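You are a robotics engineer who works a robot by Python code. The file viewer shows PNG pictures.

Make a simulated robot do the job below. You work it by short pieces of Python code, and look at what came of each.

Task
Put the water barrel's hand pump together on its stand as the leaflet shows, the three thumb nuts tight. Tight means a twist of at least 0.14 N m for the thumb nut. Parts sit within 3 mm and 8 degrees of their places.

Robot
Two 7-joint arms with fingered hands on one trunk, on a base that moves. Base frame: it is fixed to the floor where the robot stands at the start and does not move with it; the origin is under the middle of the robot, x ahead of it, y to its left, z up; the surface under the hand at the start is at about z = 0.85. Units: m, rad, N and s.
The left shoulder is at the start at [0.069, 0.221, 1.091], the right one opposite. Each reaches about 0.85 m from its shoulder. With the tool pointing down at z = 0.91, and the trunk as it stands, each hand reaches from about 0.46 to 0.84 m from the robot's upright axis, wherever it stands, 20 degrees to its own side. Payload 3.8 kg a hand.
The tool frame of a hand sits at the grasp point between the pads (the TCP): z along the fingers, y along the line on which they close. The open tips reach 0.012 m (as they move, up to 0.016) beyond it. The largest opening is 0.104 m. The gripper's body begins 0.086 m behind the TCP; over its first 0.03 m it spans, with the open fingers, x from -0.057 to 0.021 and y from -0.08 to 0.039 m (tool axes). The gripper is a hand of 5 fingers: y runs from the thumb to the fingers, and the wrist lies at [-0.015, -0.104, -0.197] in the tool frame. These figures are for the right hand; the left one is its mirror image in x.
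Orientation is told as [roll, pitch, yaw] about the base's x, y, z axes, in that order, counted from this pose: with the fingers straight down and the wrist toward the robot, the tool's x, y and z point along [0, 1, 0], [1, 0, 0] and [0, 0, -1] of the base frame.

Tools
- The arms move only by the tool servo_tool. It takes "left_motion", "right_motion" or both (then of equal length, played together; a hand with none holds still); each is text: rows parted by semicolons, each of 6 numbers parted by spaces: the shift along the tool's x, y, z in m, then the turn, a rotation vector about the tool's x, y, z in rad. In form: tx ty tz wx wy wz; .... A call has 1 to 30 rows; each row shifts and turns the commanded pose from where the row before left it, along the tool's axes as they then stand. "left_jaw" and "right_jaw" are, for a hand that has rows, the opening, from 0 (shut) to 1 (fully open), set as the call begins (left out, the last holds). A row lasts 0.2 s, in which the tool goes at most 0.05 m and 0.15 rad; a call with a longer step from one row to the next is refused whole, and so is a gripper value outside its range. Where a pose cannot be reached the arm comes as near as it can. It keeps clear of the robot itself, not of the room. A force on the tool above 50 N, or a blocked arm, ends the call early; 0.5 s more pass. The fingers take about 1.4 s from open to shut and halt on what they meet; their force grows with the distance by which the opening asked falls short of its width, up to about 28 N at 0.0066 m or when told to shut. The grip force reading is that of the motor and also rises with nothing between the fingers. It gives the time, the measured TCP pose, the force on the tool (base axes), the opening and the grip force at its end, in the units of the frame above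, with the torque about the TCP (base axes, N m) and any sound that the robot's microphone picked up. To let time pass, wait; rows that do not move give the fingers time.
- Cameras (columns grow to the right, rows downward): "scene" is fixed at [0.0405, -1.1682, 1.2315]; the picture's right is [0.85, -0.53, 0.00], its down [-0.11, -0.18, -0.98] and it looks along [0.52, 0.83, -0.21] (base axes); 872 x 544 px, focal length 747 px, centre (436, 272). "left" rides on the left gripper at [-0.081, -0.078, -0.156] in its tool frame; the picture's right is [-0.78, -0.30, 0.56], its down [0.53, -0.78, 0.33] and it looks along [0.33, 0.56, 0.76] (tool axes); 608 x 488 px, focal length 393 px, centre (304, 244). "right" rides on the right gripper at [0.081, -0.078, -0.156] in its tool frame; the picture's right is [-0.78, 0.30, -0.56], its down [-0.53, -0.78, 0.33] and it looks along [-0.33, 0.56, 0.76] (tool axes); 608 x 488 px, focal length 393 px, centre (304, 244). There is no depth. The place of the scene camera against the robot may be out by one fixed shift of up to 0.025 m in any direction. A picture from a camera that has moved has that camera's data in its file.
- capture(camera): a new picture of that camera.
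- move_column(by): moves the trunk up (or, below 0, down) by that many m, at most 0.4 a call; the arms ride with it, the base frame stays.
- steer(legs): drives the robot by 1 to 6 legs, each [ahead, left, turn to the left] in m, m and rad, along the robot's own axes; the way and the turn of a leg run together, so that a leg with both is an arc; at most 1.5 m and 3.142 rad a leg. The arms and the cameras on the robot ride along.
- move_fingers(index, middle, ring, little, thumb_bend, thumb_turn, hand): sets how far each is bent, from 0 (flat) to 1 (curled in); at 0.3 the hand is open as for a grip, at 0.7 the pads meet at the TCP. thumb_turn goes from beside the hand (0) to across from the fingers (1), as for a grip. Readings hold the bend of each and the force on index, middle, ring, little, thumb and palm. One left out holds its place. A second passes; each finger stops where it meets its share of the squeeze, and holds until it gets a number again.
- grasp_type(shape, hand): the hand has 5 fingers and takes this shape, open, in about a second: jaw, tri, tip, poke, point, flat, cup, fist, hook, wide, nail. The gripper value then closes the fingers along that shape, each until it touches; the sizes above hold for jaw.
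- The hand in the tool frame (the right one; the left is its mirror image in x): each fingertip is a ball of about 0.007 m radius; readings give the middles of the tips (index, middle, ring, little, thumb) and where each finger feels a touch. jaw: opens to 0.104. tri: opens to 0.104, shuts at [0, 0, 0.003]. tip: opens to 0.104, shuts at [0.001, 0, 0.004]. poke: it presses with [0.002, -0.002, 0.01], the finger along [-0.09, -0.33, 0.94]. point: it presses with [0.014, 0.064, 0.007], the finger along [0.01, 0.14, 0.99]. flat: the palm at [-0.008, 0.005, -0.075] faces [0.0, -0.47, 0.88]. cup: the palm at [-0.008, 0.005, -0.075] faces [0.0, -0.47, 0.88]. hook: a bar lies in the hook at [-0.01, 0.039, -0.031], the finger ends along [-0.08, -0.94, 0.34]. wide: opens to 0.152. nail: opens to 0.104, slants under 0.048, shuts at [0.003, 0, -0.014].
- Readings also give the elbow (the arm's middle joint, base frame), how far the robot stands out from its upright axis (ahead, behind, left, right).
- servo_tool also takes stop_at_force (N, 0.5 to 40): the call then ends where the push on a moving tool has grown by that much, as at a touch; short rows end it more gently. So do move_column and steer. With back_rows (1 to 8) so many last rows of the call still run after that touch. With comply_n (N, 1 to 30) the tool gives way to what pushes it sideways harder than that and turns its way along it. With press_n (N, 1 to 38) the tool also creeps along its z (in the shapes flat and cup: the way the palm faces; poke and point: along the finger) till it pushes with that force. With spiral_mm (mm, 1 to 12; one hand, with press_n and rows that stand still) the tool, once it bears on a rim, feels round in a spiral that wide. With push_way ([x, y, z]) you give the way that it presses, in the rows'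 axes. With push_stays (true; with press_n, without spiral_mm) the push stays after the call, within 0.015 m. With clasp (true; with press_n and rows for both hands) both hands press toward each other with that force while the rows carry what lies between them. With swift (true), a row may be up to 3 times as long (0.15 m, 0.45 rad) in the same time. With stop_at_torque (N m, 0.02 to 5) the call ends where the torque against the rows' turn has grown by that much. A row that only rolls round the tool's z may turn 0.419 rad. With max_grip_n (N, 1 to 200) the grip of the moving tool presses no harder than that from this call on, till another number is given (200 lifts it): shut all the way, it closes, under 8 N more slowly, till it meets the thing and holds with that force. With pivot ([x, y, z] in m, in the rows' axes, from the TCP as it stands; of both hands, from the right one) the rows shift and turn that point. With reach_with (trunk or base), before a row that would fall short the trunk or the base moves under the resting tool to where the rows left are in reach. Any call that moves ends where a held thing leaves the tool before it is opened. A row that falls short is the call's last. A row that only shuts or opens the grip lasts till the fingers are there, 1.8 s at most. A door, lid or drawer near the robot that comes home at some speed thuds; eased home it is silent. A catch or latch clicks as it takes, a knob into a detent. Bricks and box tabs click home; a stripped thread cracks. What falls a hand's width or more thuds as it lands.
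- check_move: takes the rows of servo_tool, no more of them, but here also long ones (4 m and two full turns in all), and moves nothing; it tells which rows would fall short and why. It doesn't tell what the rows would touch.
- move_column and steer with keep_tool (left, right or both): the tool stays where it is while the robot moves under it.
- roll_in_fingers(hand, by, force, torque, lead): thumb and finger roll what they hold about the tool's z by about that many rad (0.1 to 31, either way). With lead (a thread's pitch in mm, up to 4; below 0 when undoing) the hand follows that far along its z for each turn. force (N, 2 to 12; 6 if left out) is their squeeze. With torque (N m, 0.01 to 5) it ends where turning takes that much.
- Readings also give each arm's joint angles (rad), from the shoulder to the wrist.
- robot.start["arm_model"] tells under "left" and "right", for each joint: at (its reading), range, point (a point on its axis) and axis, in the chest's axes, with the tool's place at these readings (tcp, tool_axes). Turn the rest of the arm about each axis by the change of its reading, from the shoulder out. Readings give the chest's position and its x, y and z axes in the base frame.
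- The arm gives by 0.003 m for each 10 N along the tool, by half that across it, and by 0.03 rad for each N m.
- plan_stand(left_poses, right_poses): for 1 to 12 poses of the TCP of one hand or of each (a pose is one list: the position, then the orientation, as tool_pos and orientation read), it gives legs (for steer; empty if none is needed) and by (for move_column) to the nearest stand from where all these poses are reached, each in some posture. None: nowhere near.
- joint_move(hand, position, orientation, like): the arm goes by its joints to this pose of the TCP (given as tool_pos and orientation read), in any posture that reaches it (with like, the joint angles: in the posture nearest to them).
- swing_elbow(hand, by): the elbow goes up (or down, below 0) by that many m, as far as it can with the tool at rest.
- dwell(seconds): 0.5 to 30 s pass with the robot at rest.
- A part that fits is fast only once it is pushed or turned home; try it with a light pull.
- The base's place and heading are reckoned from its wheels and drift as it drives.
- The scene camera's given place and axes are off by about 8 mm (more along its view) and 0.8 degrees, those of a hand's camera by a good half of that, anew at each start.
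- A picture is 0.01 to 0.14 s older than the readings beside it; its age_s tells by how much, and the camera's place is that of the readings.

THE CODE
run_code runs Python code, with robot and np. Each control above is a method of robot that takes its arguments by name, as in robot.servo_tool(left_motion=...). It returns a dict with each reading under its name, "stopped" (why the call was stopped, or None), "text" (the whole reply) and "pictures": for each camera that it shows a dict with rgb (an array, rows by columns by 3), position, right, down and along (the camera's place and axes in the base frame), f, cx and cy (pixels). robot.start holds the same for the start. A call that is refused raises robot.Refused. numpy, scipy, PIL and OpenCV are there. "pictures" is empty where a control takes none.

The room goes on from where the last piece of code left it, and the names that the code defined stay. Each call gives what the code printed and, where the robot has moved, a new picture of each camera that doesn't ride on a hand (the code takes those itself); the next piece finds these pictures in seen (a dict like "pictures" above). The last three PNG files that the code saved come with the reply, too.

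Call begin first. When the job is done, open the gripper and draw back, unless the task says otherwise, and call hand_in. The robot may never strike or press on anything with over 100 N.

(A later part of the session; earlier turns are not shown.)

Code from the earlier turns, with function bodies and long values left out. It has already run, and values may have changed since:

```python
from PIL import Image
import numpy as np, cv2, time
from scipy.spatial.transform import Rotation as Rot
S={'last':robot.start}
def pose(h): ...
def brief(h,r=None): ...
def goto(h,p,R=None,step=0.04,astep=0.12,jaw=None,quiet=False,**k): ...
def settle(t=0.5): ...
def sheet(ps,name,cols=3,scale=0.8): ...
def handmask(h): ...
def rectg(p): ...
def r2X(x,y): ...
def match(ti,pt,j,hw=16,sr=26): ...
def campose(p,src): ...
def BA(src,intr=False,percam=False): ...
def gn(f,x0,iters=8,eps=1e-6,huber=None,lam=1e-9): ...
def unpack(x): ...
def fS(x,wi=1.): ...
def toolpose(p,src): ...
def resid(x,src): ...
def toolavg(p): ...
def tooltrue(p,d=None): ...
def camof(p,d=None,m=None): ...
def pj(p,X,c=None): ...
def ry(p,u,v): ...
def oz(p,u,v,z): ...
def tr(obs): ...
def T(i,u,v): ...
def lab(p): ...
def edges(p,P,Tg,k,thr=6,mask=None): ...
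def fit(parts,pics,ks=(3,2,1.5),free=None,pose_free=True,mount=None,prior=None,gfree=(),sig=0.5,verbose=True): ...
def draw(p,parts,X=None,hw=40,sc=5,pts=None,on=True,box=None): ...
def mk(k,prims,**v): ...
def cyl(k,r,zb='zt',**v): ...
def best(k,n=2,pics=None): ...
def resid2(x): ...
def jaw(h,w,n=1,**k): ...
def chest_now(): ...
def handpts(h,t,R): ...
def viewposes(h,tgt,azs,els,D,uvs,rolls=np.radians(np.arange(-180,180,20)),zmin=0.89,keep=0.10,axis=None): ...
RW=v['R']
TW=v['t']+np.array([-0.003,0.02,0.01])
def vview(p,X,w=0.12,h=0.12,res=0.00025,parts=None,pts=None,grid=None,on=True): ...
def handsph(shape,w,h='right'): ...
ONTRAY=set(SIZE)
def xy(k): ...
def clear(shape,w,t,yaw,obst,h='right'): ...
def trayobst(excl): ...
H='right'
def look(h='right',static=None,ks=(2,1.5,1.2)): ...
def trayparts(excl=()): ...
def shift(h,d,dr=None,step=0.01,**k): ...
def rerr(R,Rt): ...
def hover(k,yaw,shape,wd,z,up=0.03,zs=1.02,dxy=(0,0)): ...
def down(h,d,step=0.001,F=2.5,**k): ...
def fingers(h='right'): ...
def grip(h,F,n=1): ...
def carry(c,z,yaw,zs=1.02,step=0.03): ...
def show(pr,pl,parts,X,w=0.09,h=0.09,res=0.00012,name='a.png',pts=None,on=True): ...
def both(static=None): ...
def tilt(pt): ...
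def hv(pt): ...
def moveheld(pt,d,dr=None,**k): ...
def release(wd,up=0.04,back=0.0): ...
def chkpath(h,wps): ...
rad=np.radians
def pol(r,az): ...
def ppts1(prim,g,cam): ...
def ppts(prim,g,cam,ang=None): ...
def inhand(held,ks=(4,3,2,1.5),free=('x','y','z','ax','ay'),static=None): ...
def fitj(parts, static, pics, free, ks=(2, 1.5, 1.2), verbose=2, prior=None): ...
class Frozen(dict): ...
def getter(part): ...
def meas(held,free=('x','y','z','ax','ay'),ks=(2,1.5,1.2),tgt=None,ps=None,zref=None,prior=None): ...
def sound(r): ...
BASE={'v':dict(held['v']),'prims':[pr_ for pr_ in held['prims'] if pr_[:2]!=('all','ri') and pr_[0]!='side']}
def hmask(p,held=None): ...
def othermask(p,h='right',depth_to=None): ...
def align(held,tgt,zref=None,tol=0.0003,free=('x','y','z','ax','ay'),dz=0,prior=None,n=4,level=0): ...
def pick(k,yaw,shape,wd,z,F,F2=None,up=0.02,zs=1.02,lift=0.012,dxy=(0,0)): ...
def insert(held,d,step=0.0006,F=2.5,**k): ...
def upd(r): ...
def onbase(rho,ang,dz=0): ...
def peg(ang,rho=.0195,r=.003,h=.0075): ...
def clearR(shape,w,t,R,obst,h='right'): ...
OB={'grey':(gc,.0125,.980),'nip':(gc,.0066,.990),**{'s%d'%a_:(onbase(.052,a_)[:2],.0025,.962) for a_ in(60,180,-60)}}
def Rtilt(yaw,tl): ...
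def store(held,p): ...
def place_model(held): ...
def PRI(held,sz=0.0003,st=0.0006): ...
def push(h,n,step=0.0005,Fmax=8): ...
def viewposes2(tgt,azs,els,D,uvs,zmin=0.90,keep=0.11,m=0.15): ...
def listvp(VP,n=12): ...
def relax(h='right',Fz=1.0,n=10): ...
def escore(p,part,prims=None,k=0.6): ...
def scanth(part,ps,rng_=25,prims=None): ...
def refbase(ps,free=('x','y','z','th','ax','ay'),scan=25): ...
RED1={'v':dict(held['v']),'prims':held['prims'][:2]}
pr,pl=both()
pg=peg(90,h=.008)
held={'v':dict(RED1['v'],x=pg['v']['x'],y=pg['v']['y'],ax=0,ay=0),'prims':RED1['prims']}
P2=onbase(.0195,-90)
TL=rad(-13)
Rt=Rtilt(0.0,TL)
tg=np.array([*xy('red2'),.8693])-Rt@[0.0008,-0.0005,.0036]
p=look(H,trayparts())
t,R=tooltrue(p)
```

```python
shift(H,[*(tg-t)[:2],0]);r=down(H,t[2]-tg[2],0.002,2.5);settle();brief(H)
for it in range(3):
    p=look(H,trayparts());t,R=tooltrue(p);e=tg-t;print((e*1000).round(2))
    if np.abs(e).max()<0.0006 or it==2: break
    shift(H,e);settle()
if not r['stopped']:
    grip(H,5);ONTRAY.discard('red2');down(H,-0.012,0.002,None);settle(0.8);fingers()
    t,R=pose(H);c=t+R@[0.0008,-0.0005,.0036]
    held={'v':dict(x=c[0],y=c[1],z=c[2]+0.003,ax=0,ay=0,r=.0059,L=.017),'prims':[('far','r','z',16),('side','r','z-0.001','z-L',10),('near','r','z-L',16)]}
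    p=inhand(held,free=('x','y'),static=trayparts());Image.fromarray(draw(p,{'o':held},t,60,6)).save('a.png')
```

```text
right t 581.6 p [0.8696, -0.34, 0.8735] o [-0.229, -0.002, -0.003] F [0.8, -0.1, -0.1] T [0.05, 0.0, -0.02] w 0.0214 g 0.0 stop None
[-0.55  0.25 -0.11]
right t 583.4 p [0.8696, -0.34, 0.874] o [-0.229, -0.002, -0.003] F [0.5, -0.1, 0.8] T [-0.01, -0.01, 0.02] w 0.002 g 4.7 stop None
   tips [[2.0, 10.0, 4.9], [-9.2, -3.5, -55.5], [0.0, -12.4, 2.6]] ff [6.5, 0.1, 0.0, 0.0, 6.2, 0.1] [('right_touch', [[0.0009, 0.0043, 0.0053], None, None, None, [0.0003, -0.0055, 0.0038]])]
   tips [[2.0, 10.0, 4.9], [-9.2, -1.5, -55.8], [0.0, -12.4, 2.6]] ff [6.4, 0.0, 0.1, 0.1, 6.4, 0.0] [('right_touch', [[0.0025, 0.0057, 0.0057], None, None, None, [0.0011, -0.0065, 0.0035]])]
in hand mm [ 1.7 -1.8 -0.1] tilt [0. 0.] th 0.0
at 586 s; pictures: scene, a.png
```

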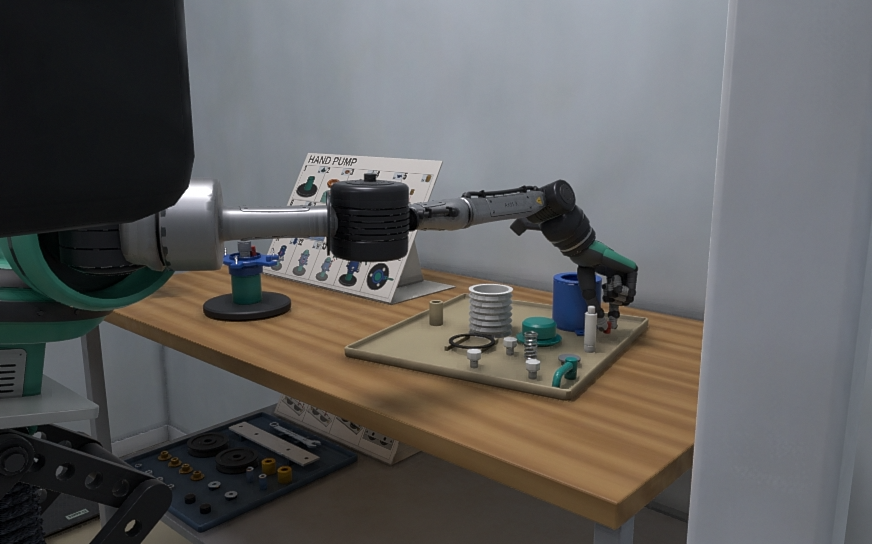

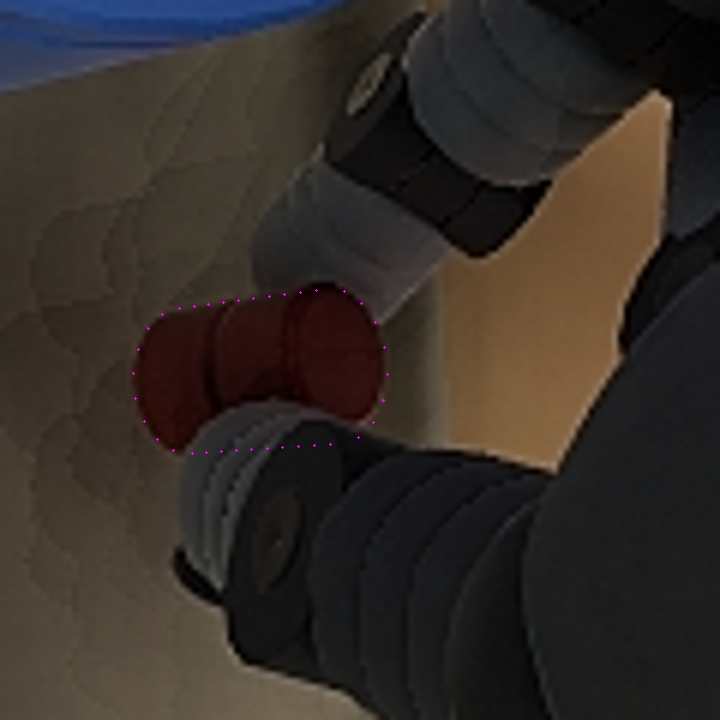

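```python
store(held,p)
t,R=pose(H);goto(H,t+[0,0,0.07],Rt,step=0.008,quiet=True);goto(H,t+[-0.05,0,0.14],Rt,step=0.015,quiet=True)
goto(H,[0.6,-0.05,1.04],Rtilt(0.3,TL),step=0.03,quiet=True)
goto(H,[*P2[:2],1.03],Rtilt(0.3,TL),step=0.025,quiet=True);goto(H,[*P2[:2],1.012],Rtilt(0.3,TL),step=0.006,quiet=True)
grip(H,14);settle();place_model(held)
ps=both();refbase(ps,scan=4);P2=onbase(.0195,-90)
pr,pl=meas(held,('x','y','z','ax','ay'),tgt=P2[:2],ks=(3,2,1.5),zref=-0.017,ps=ps);fingers()
show(pr,pl,{'h':held},hv(held)-[0,0,.008],.05,.05,.00007)
```

```text
right t 598.1 p [0.4238, 0.1483, 1.0126] o [-0.225, 0.0, 0.297] F [0.2, -0.2, 0.2] T [0.01, -0.02, -0.01] w 0.0007 g 6.5 stop None
   tips [[1.6, 9.3, 4.7], [-9.0, -2.2, -58.3], [1.2, -12.4, 4.3]] ff [7.1, 0.1, 0.0, 0.0, 7.5, 0.1] [('right_touch', [[0.0027, 0.0046, 0.0053], None, None, None, [0.0009, -0.0075, 0.0041]])]
b x=443.1(0.1) y=157.5(0.1) z=948.4(0.2) th=-56.1(0.1) ax=-0.2(0.1) ay=0.2(0.1) | n 304 med 0.27
   base off [ 0.71 -0.13] z 0.9484 th -64.23 tilt [-0.25  0.27]
h x=422.3(0.3) y=150.2(0.3) z=1011.0(0.2) ax=-2.1(1.0) ay=0.3(1.0) | n 43 med 0.14
   tilt deg [-2.38  0.36] off mm [-3.3  0.5] in hand [ 2.5 -1.3  1.1] d [-0.4  0.2  0. ] [-1.   0.2 -0.2]
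   tips [[1.6, 9.3, 4.7], [-9.0, -2.2, -58.3], [1.2, -12.4, 4.3]] ff [7.1, 0.0, 0.0, 0.1, 7.5, 0.0] [('right_touch', [[0.0035, 0.0043, 0.0043], None, None, None, [0.0009, -0.0069, 0.0034]])]
at 599 s; pictures: scene, a.png
```

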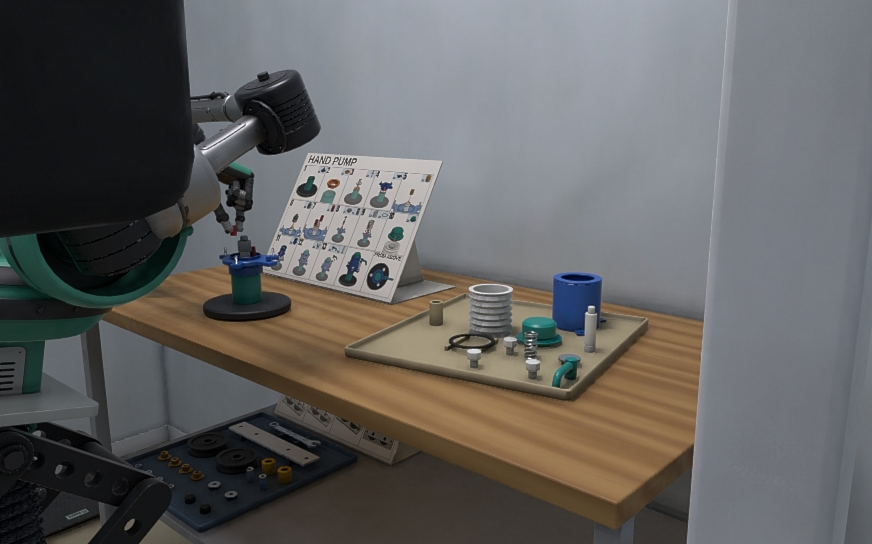

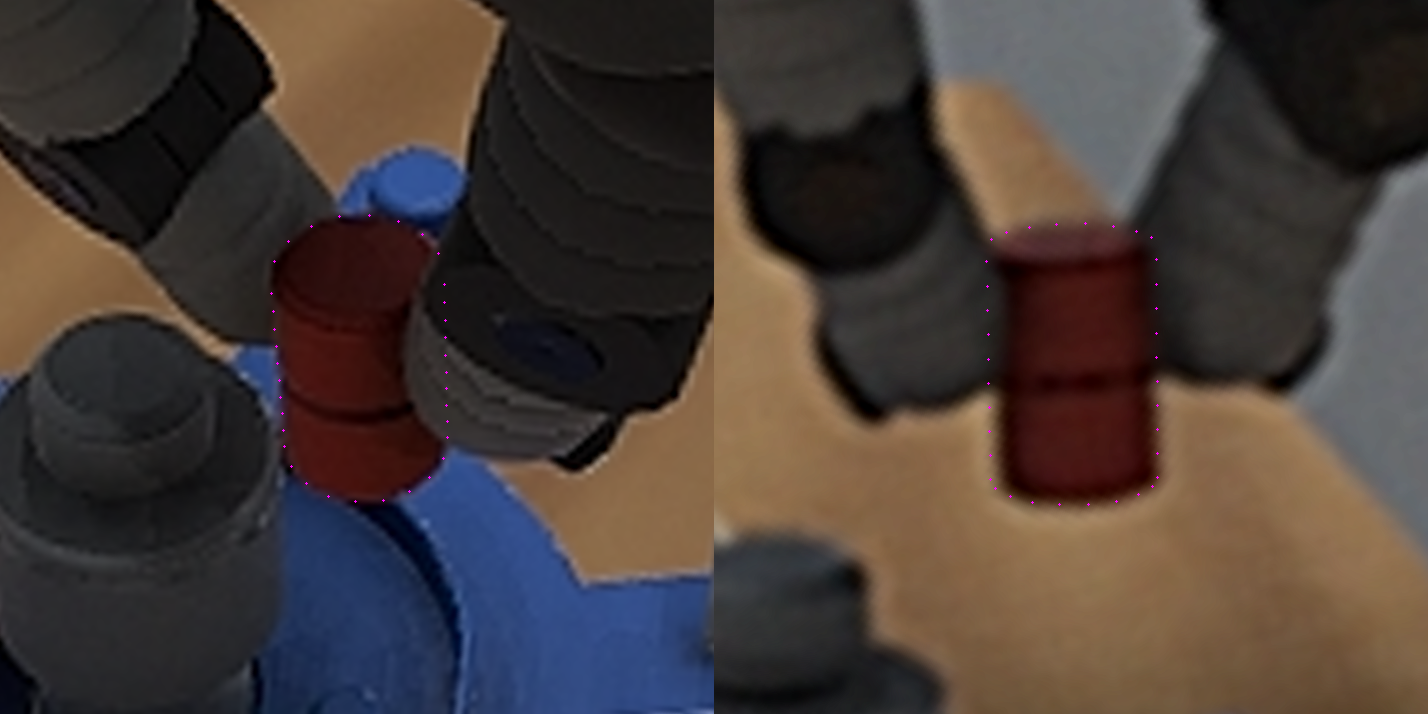

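```python
store(held,pr)
yw=BASE['v']['th']/.05+np.pi;out=-np.array([np.cos(yw-np.pi/2),np.sin(yw-np.pi/2),0])
Rp=Rtilt(yw,TL);a_=Rp@held['axl'];Rp=Rot.from_rotvec(np.cross(a_,[0,0,1])).as_matrix()@Rp
tg=np.array([*P2[:2],0.981])+0.0015*out-Rp@held['loc']
print(clearR('tip',.009,tg-[0,0,.015],Rp,OB))
goto(H,[*tg[:2],1.03],None,step=0.006,quiet=True)
goto(H,[*tg[:2],1.03],Rp,step=0.01,astep=0.08);settle()
r=goto(H,[*tg[:2],1.0],Rp,step=0.004,stop_at_force=2.5,quiet=True);settle();place_model(held)
pr,pl=meas(held,tgt=P2[:2],ks=(3,2,1.5),zref=-0.017,prior=PRI(held,st=.001));fingers()
pg=peg(-90,h=.008);fit({'p':pg},[pr,pl],pose_free=False,free=('x','y'),verbose=2);print((hv(pg)-P2)*1000)
show(pr,pl,{'h':held,'p':pg},[*P2[:2],0.975],.06,.06,.00008)
```

```text
{'grey': np.float64(1.3), 'nip': np.float64(3.0), 's60': np.float64(54.1), 's180': np.float64(31.1), 's-60': np.float64(19.9)}
right t 604.3 p [0.4256, 0.1512, 1.0303] o [-0.189, -0.017, 2.019] F [0.0, -0.2, -0.4] T [0.0, 0.0, -0.03] w 0.0022 g 5.7 stop None
   err [-0.0001  0.0007  0.0003] ang 0.002
h x=423.6(0.2) y=147.1(0.2) z=999.2(0.1) ax=-0.1(0.7) ay=0.3(0.6) | n 42 med 0.19
   tilt deg [-0.09  0.34] off mm [-2.   -1.94] in hand [ 2.8 -0.9  0.6] d [-0.3  0.7  0.1] [-1.2  0.2 -0.1]
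   tips [[0.5, 8.6, 4.8], [-9.0, -2.2, -58.3], [-1.3, -12.9, 3.7]] ff [6.9, 0.1, 0.0, 0.0, 7.1, 0.0] [('right_touch', [[0.0024, 0.005, 0.0036], None, None, None, [0.0007, -0.0064, 0.0043]])]
p        x=425.5(0.1) y=149.1(0.1) z=956.4 r=3.0 | n 34 med 0.49
[-0.0355  0.1055  8.    ]
at 607 s; pictures: scene, a.png
```

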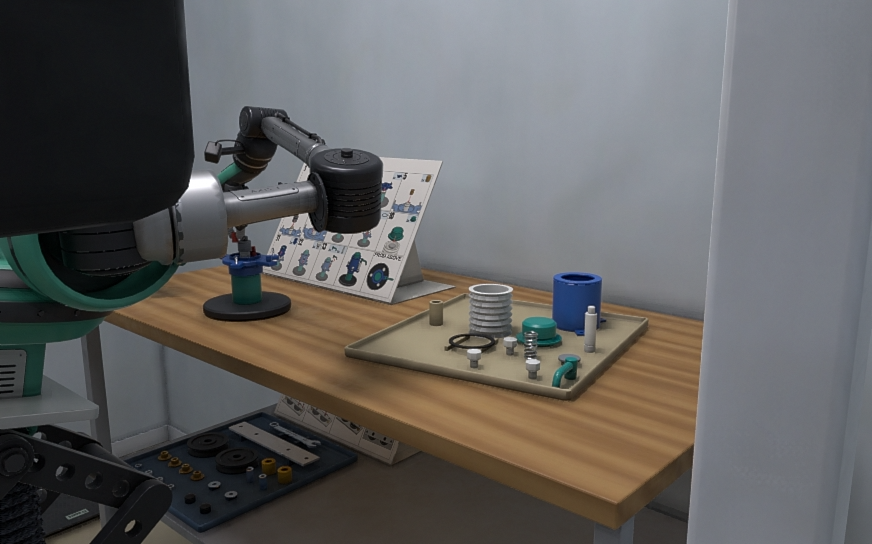

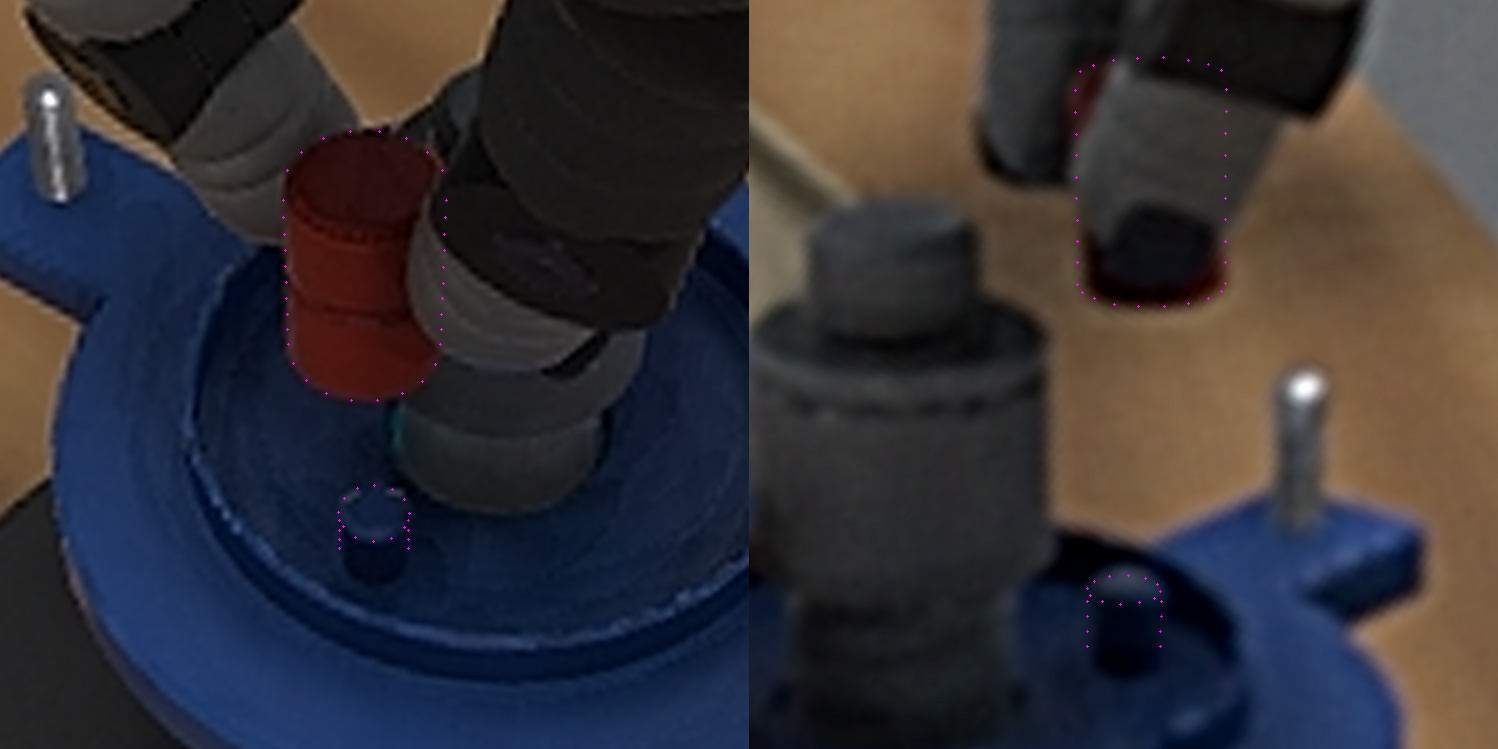

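```python
T2=(hv(pg)[:2]+P2[:2])/2
moveheld(held,[*(-held['off']+0.001*out[:2]),0])
r=down(H,0.023,0.002,2);settle();brief(H);held['v']['z']-=0.023;fingers()
pr,pl=meas(held,tgt=T2,ks=(3,2,1.5),zref=-0.017,prior=PRI(held,st=.001))
pr,pl=align(held,T2,-0.017,prior=PRI(held,st=.001),tol=0.0004,n=3,dz=0);fingers()
show(pr,pl,{'h':held,'p':pg},[*P2[:2],0.965],.05,.05,.00007)
```

```text
right t 611.5 p [0.4274, 0.1505, 0.977] o [-0.187, -0.015, 2.024] F [0.0, -0.1, -0.3] T [0.02, 0.02, -0.04] w 0.001 g 5.9 stop None
   tips [[0.5, 8.6, 4.8], [-9.0, -2.2, -58.3], [0.6, -10.9, 3.8]] ff [7.5, 0.0, 0.0, 0.1, 7.9, 0.0] [('right_touch', [[0.002, 0.0053, 0.0041], None, None, None, [0.0009, -0.0063, 0.0041]])]
h x=425.0(0.2) y=149.5(0.2) z=975.2(0.2) ax=-0.1(0.8) ay=0.5(0.6) | n 40 med 0.24
   tilt deg [-0.14  0.61] off mm [-0.66  0.38] in hand [ 2.  -0.7  1.7] d [-0.8  0.3  0.4] [-1.2  0.1  0. ]
h x=424.9(0.2) y=149.4(0.2) z=975.3(0.2) ax=-0.2(0.7) ay=0.6(0.6) | n 38 med 0.18
   tilt deg [-0.18  0.72] off mm [-0.87  0.3 ] in hand [ 2.1 -0.8  1.4] d [-0.8  0.4  0.2] [-1.1  0.2 -0.1]
h x=425.9(0.2) y=148.9(0.2) z=975.1(0.2) ax=-0.1(0.7) ay=0.6(0.6) | n 36 med 0.15
   tilt deg [-0.15  0.71] off mm [ 0.13 -0.26] in hand [ 2.2 -1.   1.1] d [-0.4 -0.4  0.2] [-1.   0.2 -0.1]
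   tips [[0.5, 8.6, 4.8], [-9.0, -2.2, -58.3], [0.6, -10.9, 3.8]] ff [7.5, 0.1, 0.1, 0.0, 7.9, 0.1] [('right_touch', [[0.002, 0.0053, 0.0044], None, None, None, [0.0002, -0.0059, 0.0043]])]
at 613 s; pictures: scene, a.png
```

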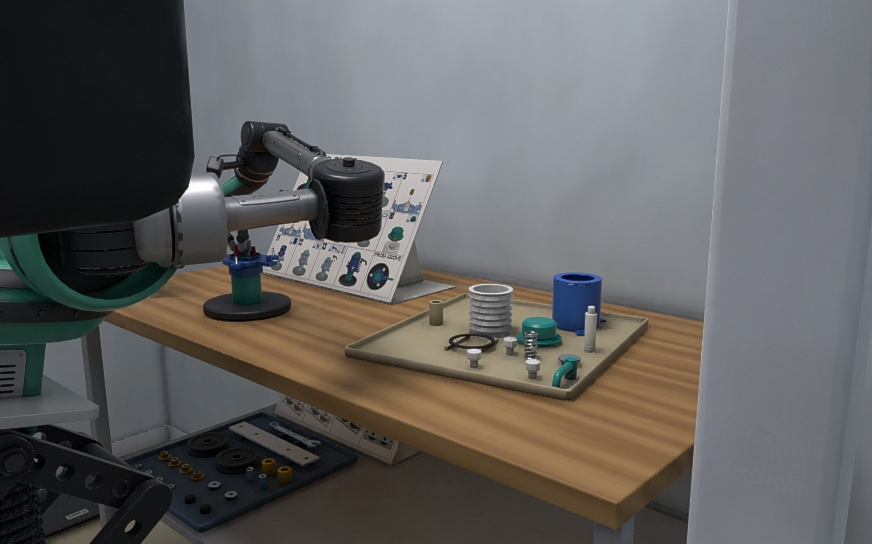

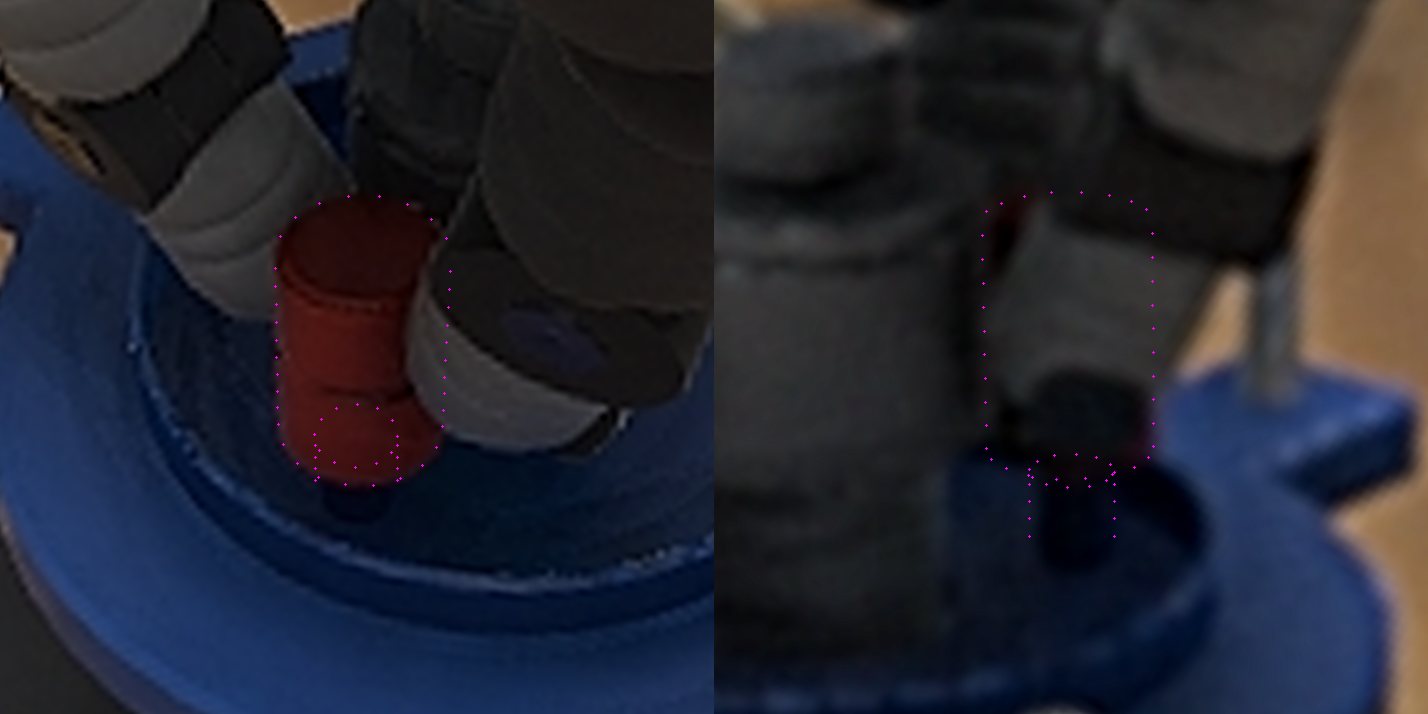

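```python
insert(held,0.006,0.0005,2.5)
pr,pl=meas(held,tgt=T2,ks=(3,2,1.5),zref=-0.017,prior=PRI(held,st=.002))
push(H,5,0.0007,4.2);held['v']['z']-=0.0007
pr,pl=both();refbase((pr,pl),scan=6);pg=peg(-90,h=.008);T2=hv(pg)[:2]
pr,pl=meas(held,tgt=T2,ks=(3,2,1.5),zref=-0.017,prior=PRI(held,st=.002),ps=(pr,pl));fingers()
show(pr,pl,{'h':held,'p':pg},[*P2[:2],0.962],.05,.05,.00007)
```

```text
right t 616.4 p [0.4271, 0.1491, 0.9736] o [-0.187, -0.015, 2.024] F [0.0, 0.8, 1.0] T [0.01, 0.01, 0.02] w 0.0021 g 6.4 stop None
   tips [[0.8, 9.3, 4.2], [-9.0, -1.9, -59.3], [-0.6, -12.6, 2.9]] ff [7.1, 0.0, 0.0, 0.0, 7.7, 0.0] [('right_touch', [[0.0015, 0.0049, 0.0044], None, None, None, [0.0014, -0.0058, 0.0039]])]
went 2.0 mm [] stopped
h x=425.2(0.2) y=148.1(0.3) z=972.4(0.2) ax=-1.2(1.0) ay=-0.1(0.7) | n 37 med 0.15
   tilt deg [-1.38 -0.06] off mm [-0.27 -1.43] in hand [ 2.5 -0.7  0.2] d [-0.1  0.2  0.3] [-0.9  0.1  0. ]
  p [0.4272, 0.1491, 0.9737] F [0.19, -0.09, 1.28] 
  p [0.4275, 0.1493, 0.9731] F [0.47, -0.32, 2.68] 
  p [0.4274, 0.1494, 0.9732] F [1.04, 0.1, 2.63] 
  p [0.4295, 0.1505, 0.9718] F [0.45, 0.52, 4.32] 
b x=442.0(0.1) y=156.8(0.1) z=948.6(0.1) th=-54.0(0.1) ax=0.2(0.1) ay=-0.7(0.1) | n 253 med 0.30
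   base off [-0.37 -0.84] z 0.9486 th -61.93 tilt [ 0.23 -0.75]
h x=424.2(0.2) y=148.4(0.3) z=972.3(0.2) ax=-1.6(1.2) ay=-1.1(0.9) | n 30 med 0.21
   tilt deg [-1.87 -1.25] off mm [-0.19  0.2 ] in hand [ 4.4 -0.6 -0.8] d [-0.9  0.4  0.6] [-1.1  0.1  0.1]
   tips [[1.6, 8.9, 5.0], [-9.0, -1.9, -59.3], [1.2, -9.5, 2.5]] ff [13.9, 0.0, 0.0, 0.0, 13.7, 0.0] [('right_touch', [[0.003, 0.0048, 0.0042], None, None, None, [0.0034, -0.0065, 0.0042]])]
at 621 s; pictures: scene, a.png
```

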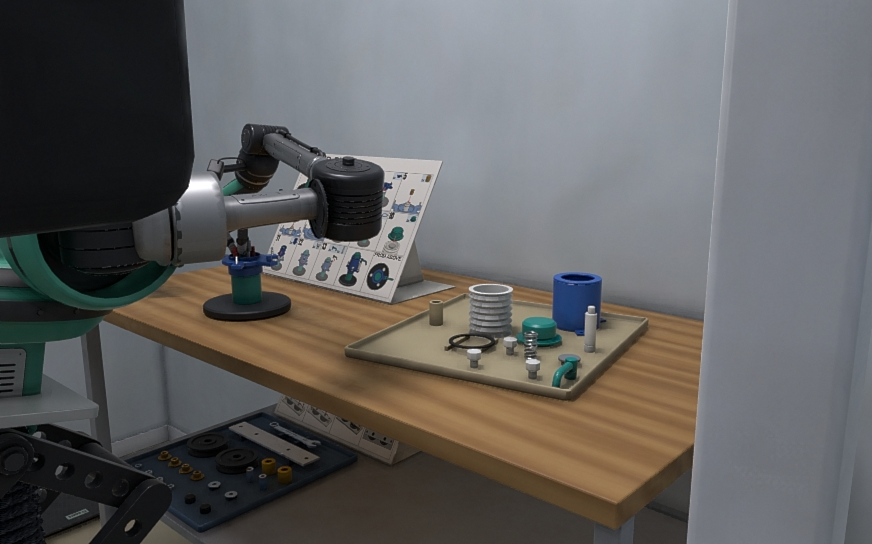

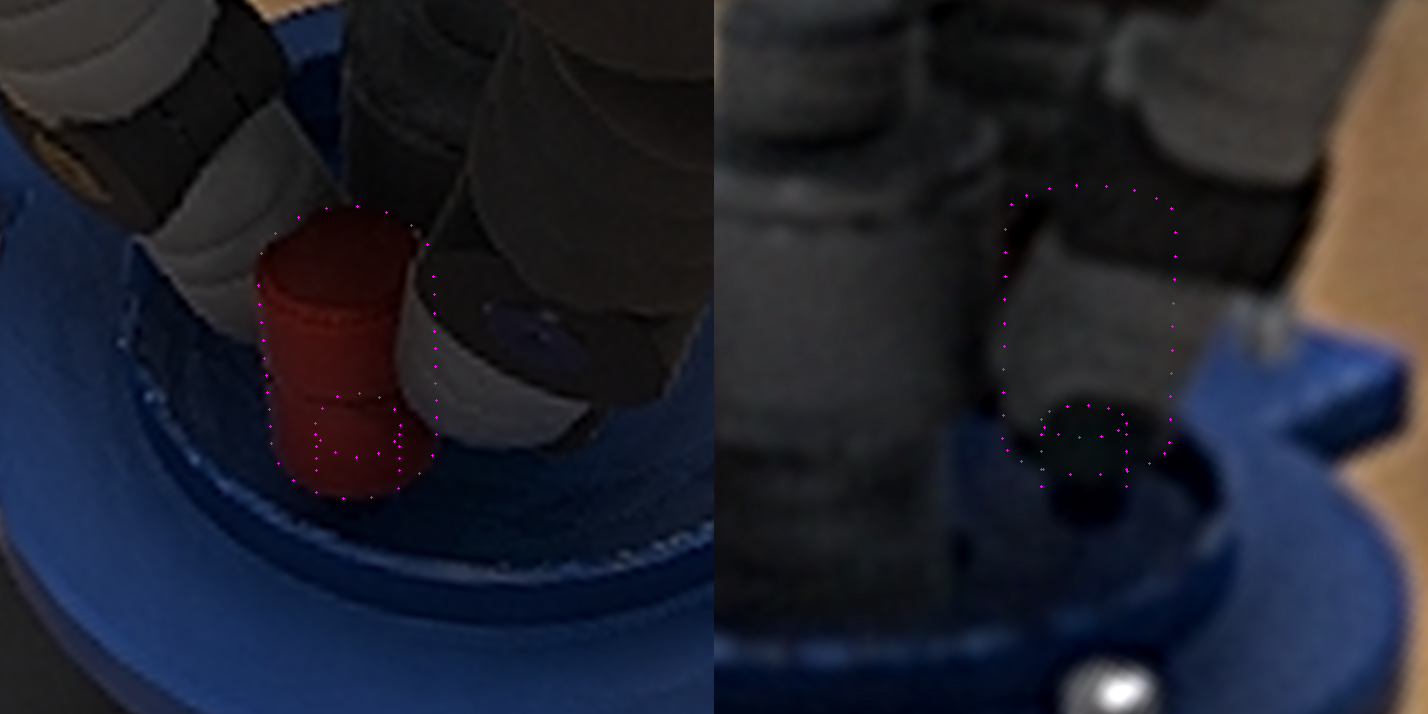

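```python
import inspect
print(held)
print(pose('right'))
```

```text
{'v': {'x': np.float64(0.4242492046256788), 'y': np.float64(0.14836540664976716), 'z': np.float64(0.9722904953579637), 'ax': np.float64(-0.0016307087956949238), 'ay': np.float64(-0.0010904400264754412), 'r': 0.0059, 'L': 0.017}, 'prims': [('far', 'r', 'z', 16), ('side', 'r', 'z-0.001', 'z-L', 10), ('near', 'r', 'z-L', 16)], 'loc': array([ 0.0044, -0.0006, -0.0008]), 'axl': array([-0.1861,  0.0178, -0.9824]), 'off': array([-0.0002,  0.0002])}
(array([0.4295, 0.1505, 0.9718]), array([[-0.8846, -0.4378,  0.1607],
       [-0.4277,  0.8989,  0.0947],
       [-0.1859,  0.015 , -0.9825]]))
at 621 s; pictures: none, as the robot has not moved
```

```python
relax()
pr,pl=meas(held,tgt=pg[:2] if np.ndim(pg)==1 else T2,ks=(2.5,2,1.5)) if False else both()
print(T2,pg)
show(pr,pl,{'h':held},np.array([0.4244,0.1482,0.965]),w=0.06,h=0.06,res=0.0001)
fingers()
```

```text
relaxed [0.14, 0.47, -0.15]
[0.4248 0.1476] {'v': {'x': np.float64(0.4248056909273133), 'y': np.float64(0.14761180914778577), 'z': np.float64(0.9566156677660307), 'r': 0.003}, 'prims': [('all', 'r', 'z', 12), ('side', 'r', 'z-0.001', 'z-0.005', 4)]}
   tips [[1.4, 9.0, 4.8], [-9.0, -1.9, -59.3], [2.4, -10.4, 4.8]] ff [7.0, 0.0, 0.0, 0.1, 7.0, 0.1] [('right_touch', [[0.0028, 0.0044, 0.0035], None, None, None, [0.0041, -0.0056, 0.004]])]
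at 623 s; pictures: scene, a.png
```

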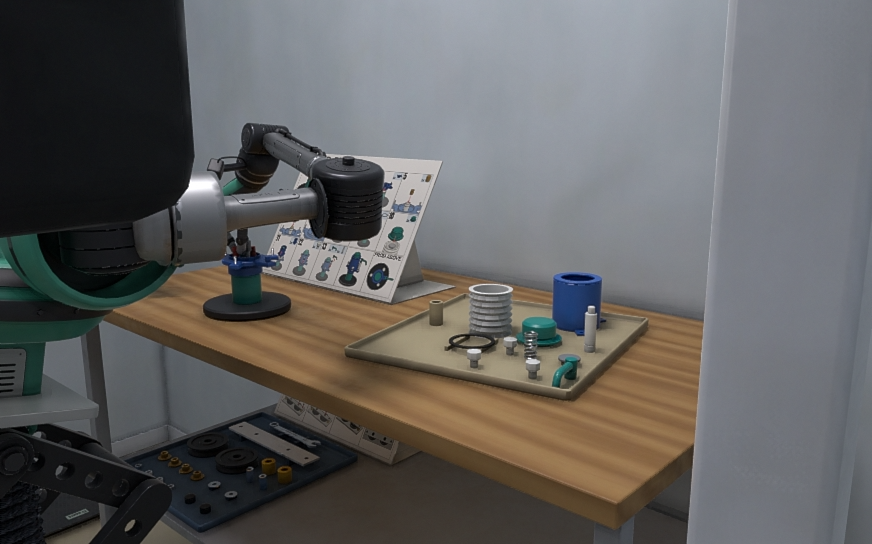

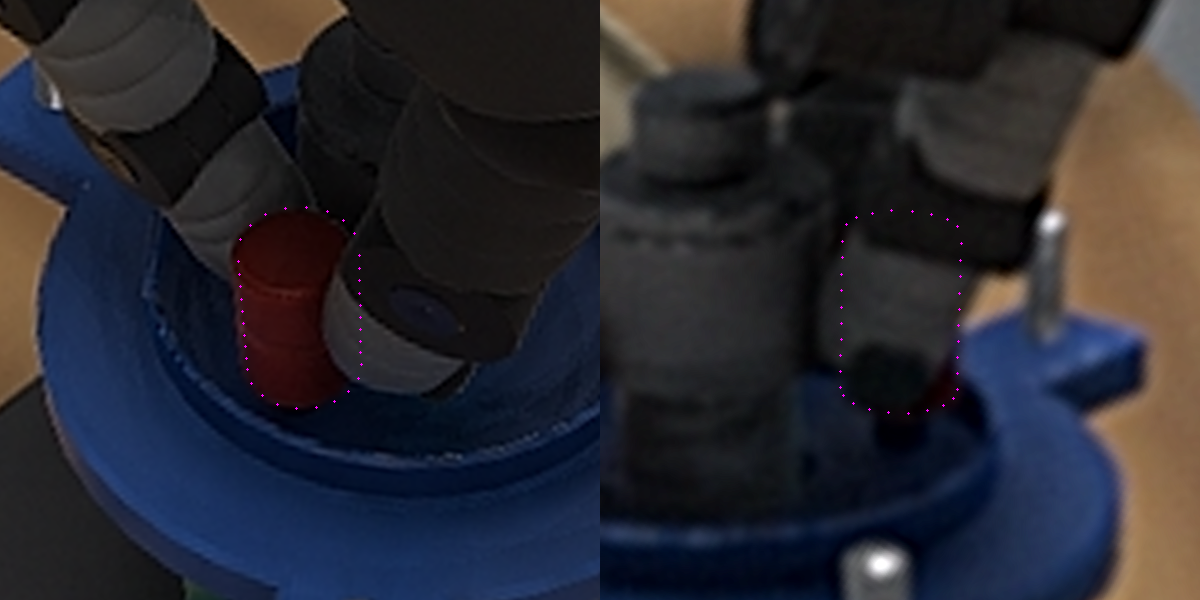

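```python
pr,pl=meas(held,tgt=T2,ks=(2.5,2,1.5),zref=-0.017,ps=(pr,pl))
print(hv(held))
jaw(H,0.018);settle(0.6);fingers();brief(H)
pr,pl=meas(held,tgt=T2,ks=(2.5,2,1.5),zref=-0.017)
print(hv(held))
show(pr,pl,{'h':held},np.array([0.4244,0.1482,0.965]),w=0.06,h=0.06,res=0.0001)
```

```text
h x=423.2(0.2) y=148.1(0.3) z=972.1(0.2) ax=2.1(1.1) ay=-2.9(1.0) | n 37 med 0.20
   tilt deg [ 2.36 -3.3 ] off mm [-0.58  1.2 ] in hand [ 5.4 -0.2  0.5] d [-0.1  0.6  0.1] [-1.1  0.2 -0.2]
[0.4232 0.1481 0.9721]
   tips [[0.6, 15.7, 3.7], [-8.9, -3.2, -47.6], [0.0, -17.2, 2.9]] ff [0.0, 0.0, 0.1, 0.0, 0.0, 0.0] []
right t 625.3 p [0.4291, 0.1492, 0.9739] o [-0.187, -0.015, 2.024] F [0.3, -0.3, 1.0] T [-0.02, 0.02, 0.02] w 0.0175 g 0.1 stop None
h x=423.5(0.2) y=148.3(0.3) z=972.1(0.2) ax=0.4(1.1) ay=-2.6(0.7) | n 50 med 0.25
   tilt deg [ 0.41 -3.01] off mm [-0.41  0.8 ] in hand [ 5.  -0.   0.6] d [-0.2  0.5  0.1] [-1.   0.2  0. ]
[0.4235 0.1483 0.9721]
at 625 s; pictures: scene, a.png
```

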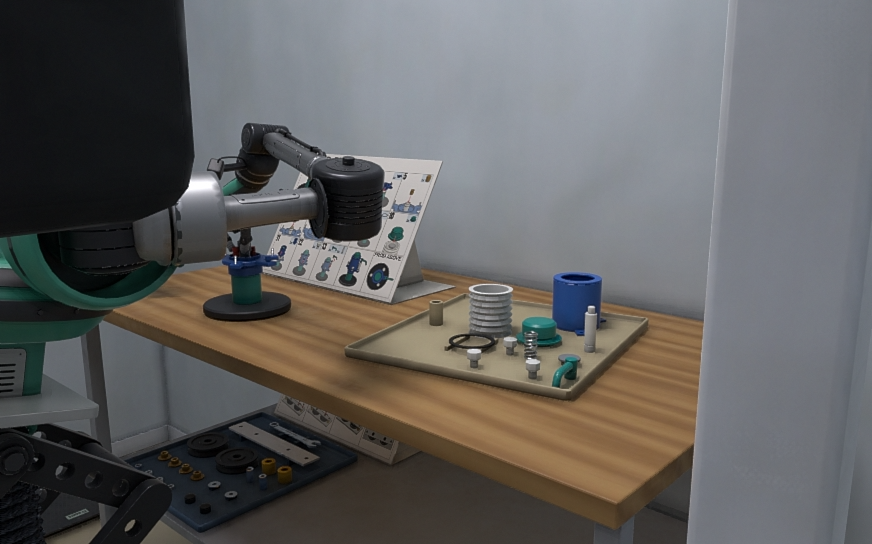

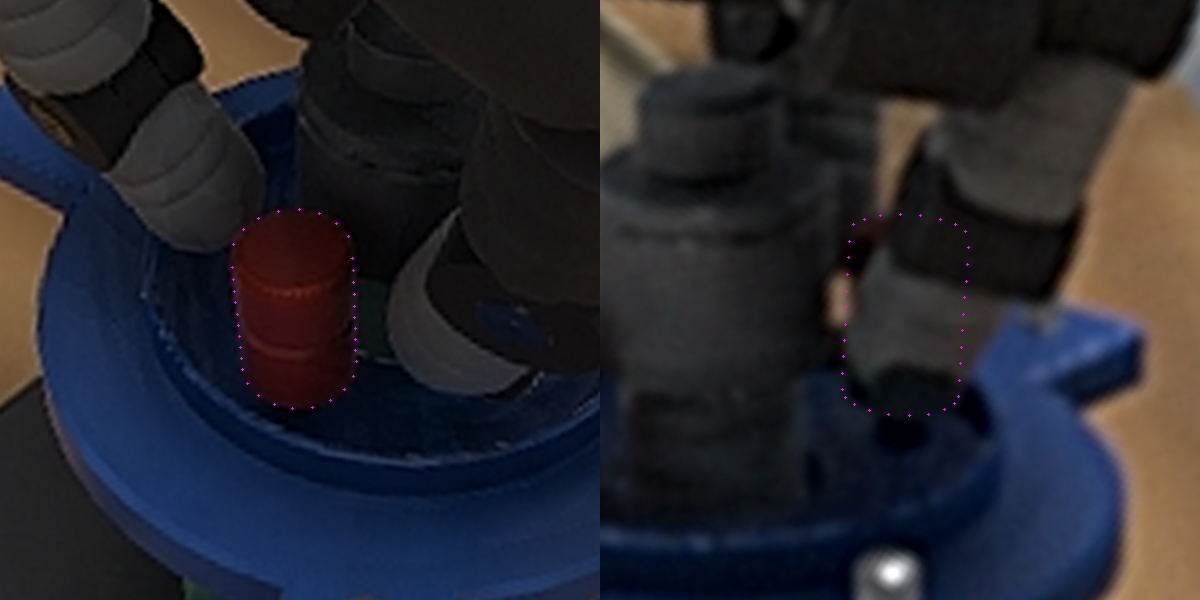

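```python
refbase((pr,pl),scan=0)
pg=peg(-90);print(hv(pg))
t,R=tooltrue(pr)
cpt=hv(held)+Rot.from_rotvec(tilt(held)).apply([0,0,-0.0033])
want=np.array([0.001,-0.0006,0.0042])
e=cpt-(t+R@want);print('move',e*1000)
shift(H,e,step=0.002);settle();brief(H);fingers()
pr,pl=meas(held,tgt=hv(pg)[:2],ks=(2.5,2,1.5),zref=-0.017)
t,R=tooltrue(pr);cpt=hv(held)+Rot.from_rotvec(tilt(held)).apply([0,0,-0.0033]);print('contact in hand',((cpt-t)@R*1000).round(1))
show(pr,pl,{'h':held,'p':pg},np.array([0.4244,0.1482,0.965]),w=0.06,h=0.06,res=0.0001)
```

```text
b x=442.2(0.1) y=157.0(0.1) z=948.4(0.1) th=-54.4(0.1) ax=-0.1(0.1) ay=-0.1(0.1) | n 188 med 0.33
   base off [-0.18 -0.67] z 0.9484 th -62.33 tilt [-0.11 -0.1 ]
[0.4249 0.1479 0.9559]
move [-4.3392 -1.6181 -0.6373]
right t 626.6 p [0.4232, 0.1494, 0.9722] o [-0.187, -0.015, 2.024] F [0.3, 1.0, -0.3] T [-0.01, -0.02, -0.01] w 0.0175 g 0.2 stop None
   tips [[0.6, 15.7, 3.7], [-8.9, -3.2, -47.6], [0.0, -17.2, 2.9]] ff [0.0, 0.2, 0.0, 0.1, 0.0, 0.0] []
h x=423.8(0.2) y=148.3(0.3) z=972.0(0.2) ax=1.3(1.0) ay=-2.3(0.7) | n 44 med 0.19
   tilt deg [ 1.49 -2.65] off mm [-0.33  0.88] in hand [ 0.3 -0.9  0.7] d [-0.   0.3  0.4] [-1.   0.3 -0. ]
contact in hand [ 0.7 -0.9  4. ]
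at 627 s; pictures: scene, a.png
```

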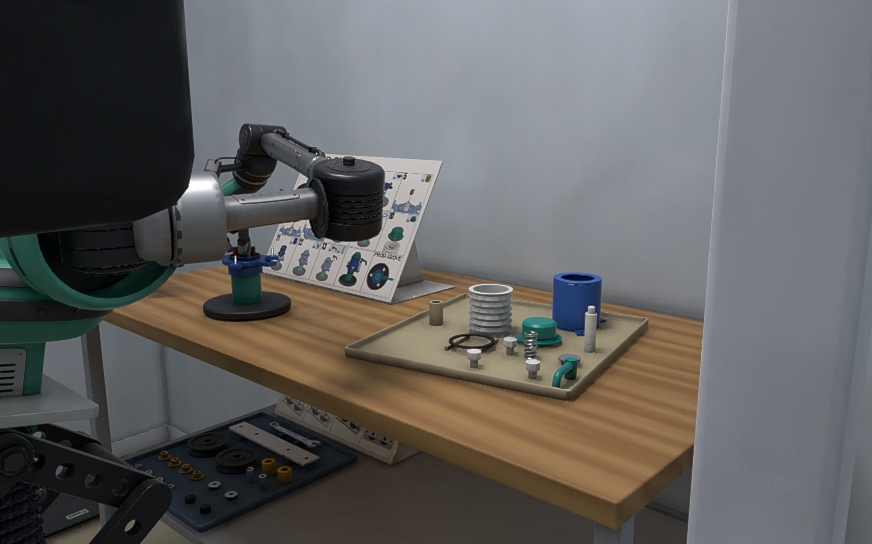

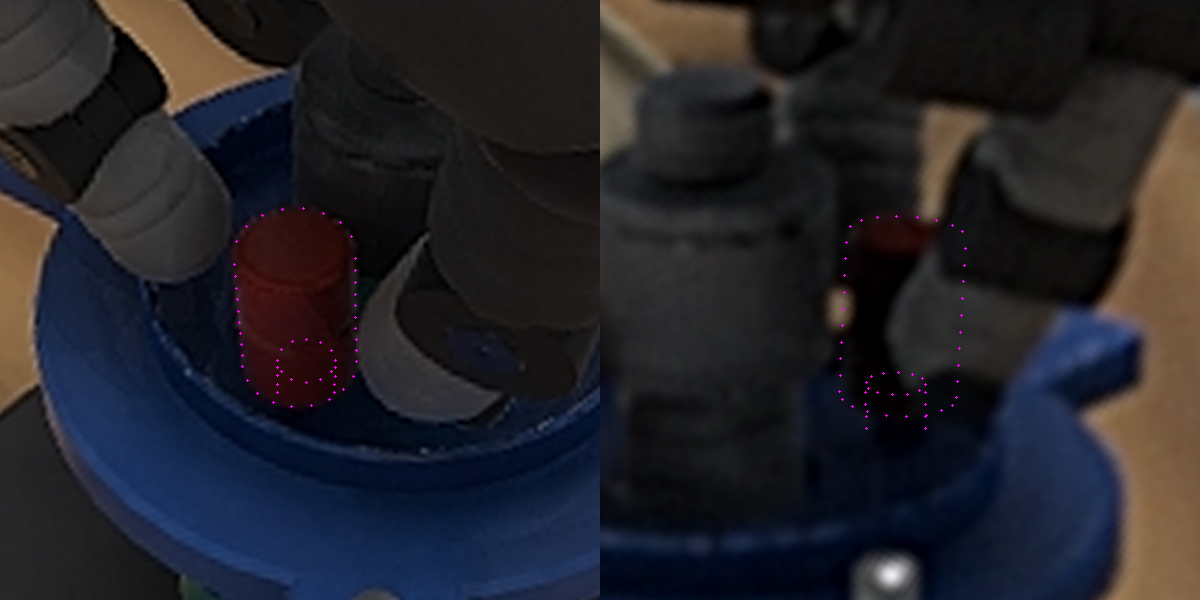

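```python
grip(H,5);grip(H,15)
pr,pl=meas(held,tgt=hv(pg)[:2],ks=(2.5,2,1.5),zref=-0.017)
print(hv(held),(hv(held)-hv(pg))*1000)
show(pr,pl,{'h':held,'p':pg},np.array([0.4244,0.1482,0.965]),w=0.06,h=0.06,res=0.0001)
```

```text
right t 628.3 p [0.4232, 0.1494, 0.9721] o [-0.187, -0.015, 2.024] F [0.1, 0.6, 0.3] T [-0.01, -0.02, 0.0] w 0.0071 g 4.5 stop None
   tips [[1.6, 9.8, 3.8], [-7.7, -2.3, -55.3], [-0.7, -12.7, 3.0]] ff [4.5, 0.0, 0.1, 0.1, 4.4, 0.0] [('right_touch', [[0.0009, 0.0049, 0.0037], None, None, None, [0.0007, -0.0069, 0.0026]])]
right t 629.5 p [0.4232, 0.1494, 0.9724] o [-0.187, -0.015, 2.024] F [0.7, 0.2, 1.2] T [-0.02, -0.01, -0.01] w 0.0052 g 15.1 stop None
   tips [[6.1, 9.1, 4.4], [-8.3, -2.2, -59.7], [-2.7, -10.2, 1.7]] ff [14.9, 0.1, 0.0, 0.0, 15.0, 0.0] [('right_touch', [[0.0046, 0.005, 0.004], None, None, None, [-0.001, -0.0051, 0.0034]])]
h x=422.4(0.2) y=148.0(0.4) z=973.1(0.3) ax=-1.8(1.4) ay=-7.3(0.7) | n 32 med 0.22
   tilt deg [-2.07 -8.32] off mm [-0.08 -0.5 ] in hand [ 1.5 -0.4 -0.7] d [0.1 0.2 0.1] [-0.9  0.1  0.1]
[0.4224 0.148  0.9731] [-2.5439  0.1133 17.2148]
at 630 s; pictures: scene, a.png
```

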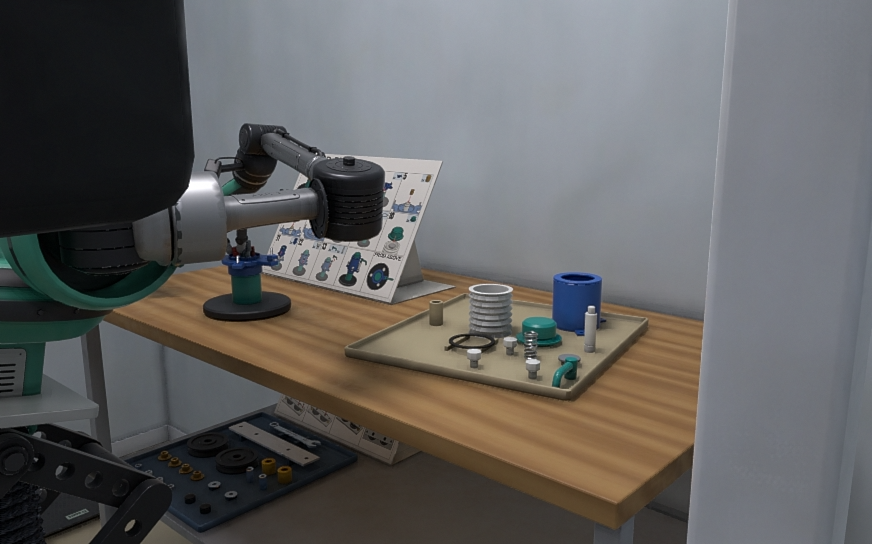

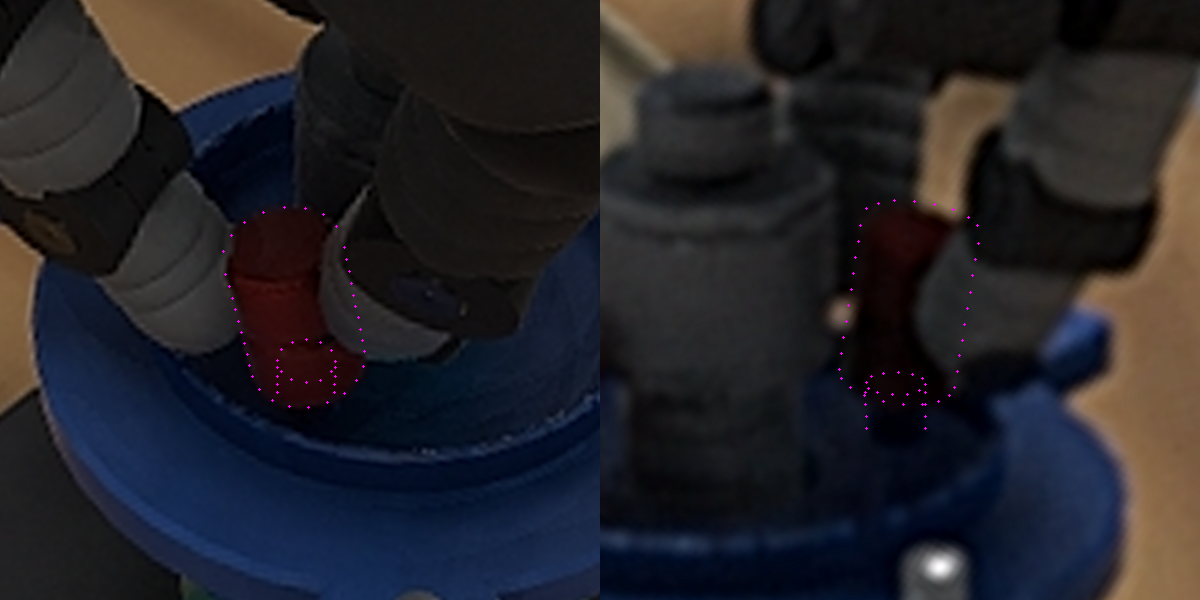

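```python
grip(H,6)
pr,pl=meas(held,tgt=hv(pg)[:2],ks=(2.5,2,1.5),zref=-0.017)
print(hv(held),(hv(held)-hv(pg))*1000)
show(pr,pl,{'h':held,'p':pg},np.array([0.4244,0.1482,0.965]),w=0.06,h=0.06,res=0.0001)
```

```text
right t 630.9 p [0.4231, 0.1492, 0.9726] o [-0.187, -0.015, 2.024] F [0.8, -0.6, 1.3] T [-0.01, -0.01, -0.01] w 0.0069 g 5.9 stop None
   tips [[1.1, 9.7, 4.1], [-8.3, -2.2, -59.7], [3.2, -11.6, 2.7]] ff [6.3, 0.0, 0.1, 0.1, 6.9, 0.0] [('right_touch', [[0.0005, 0.0049, 0.0043], None, None, None, [0.0031, -0.0059, 0.0027]])]
h x=421.7(0.2) y=146.6(0.3) z=972.8(0.2) ax=5.0(1.1) ay=-8.3(0.7) | n 32 med 0.18
   tilt deg [ 5.7  -9.52] off mm [-0.4   0.37] in hand [ 2.7 -0.9  0.1] d [ 0.2 -0.1  0.6] [-0.8  0.   0.1]
[0.4217 0.1466 0.9728] [-3.2249 -1.3157 16.958 ]
at 631 s; pictures: scene, a.png
```

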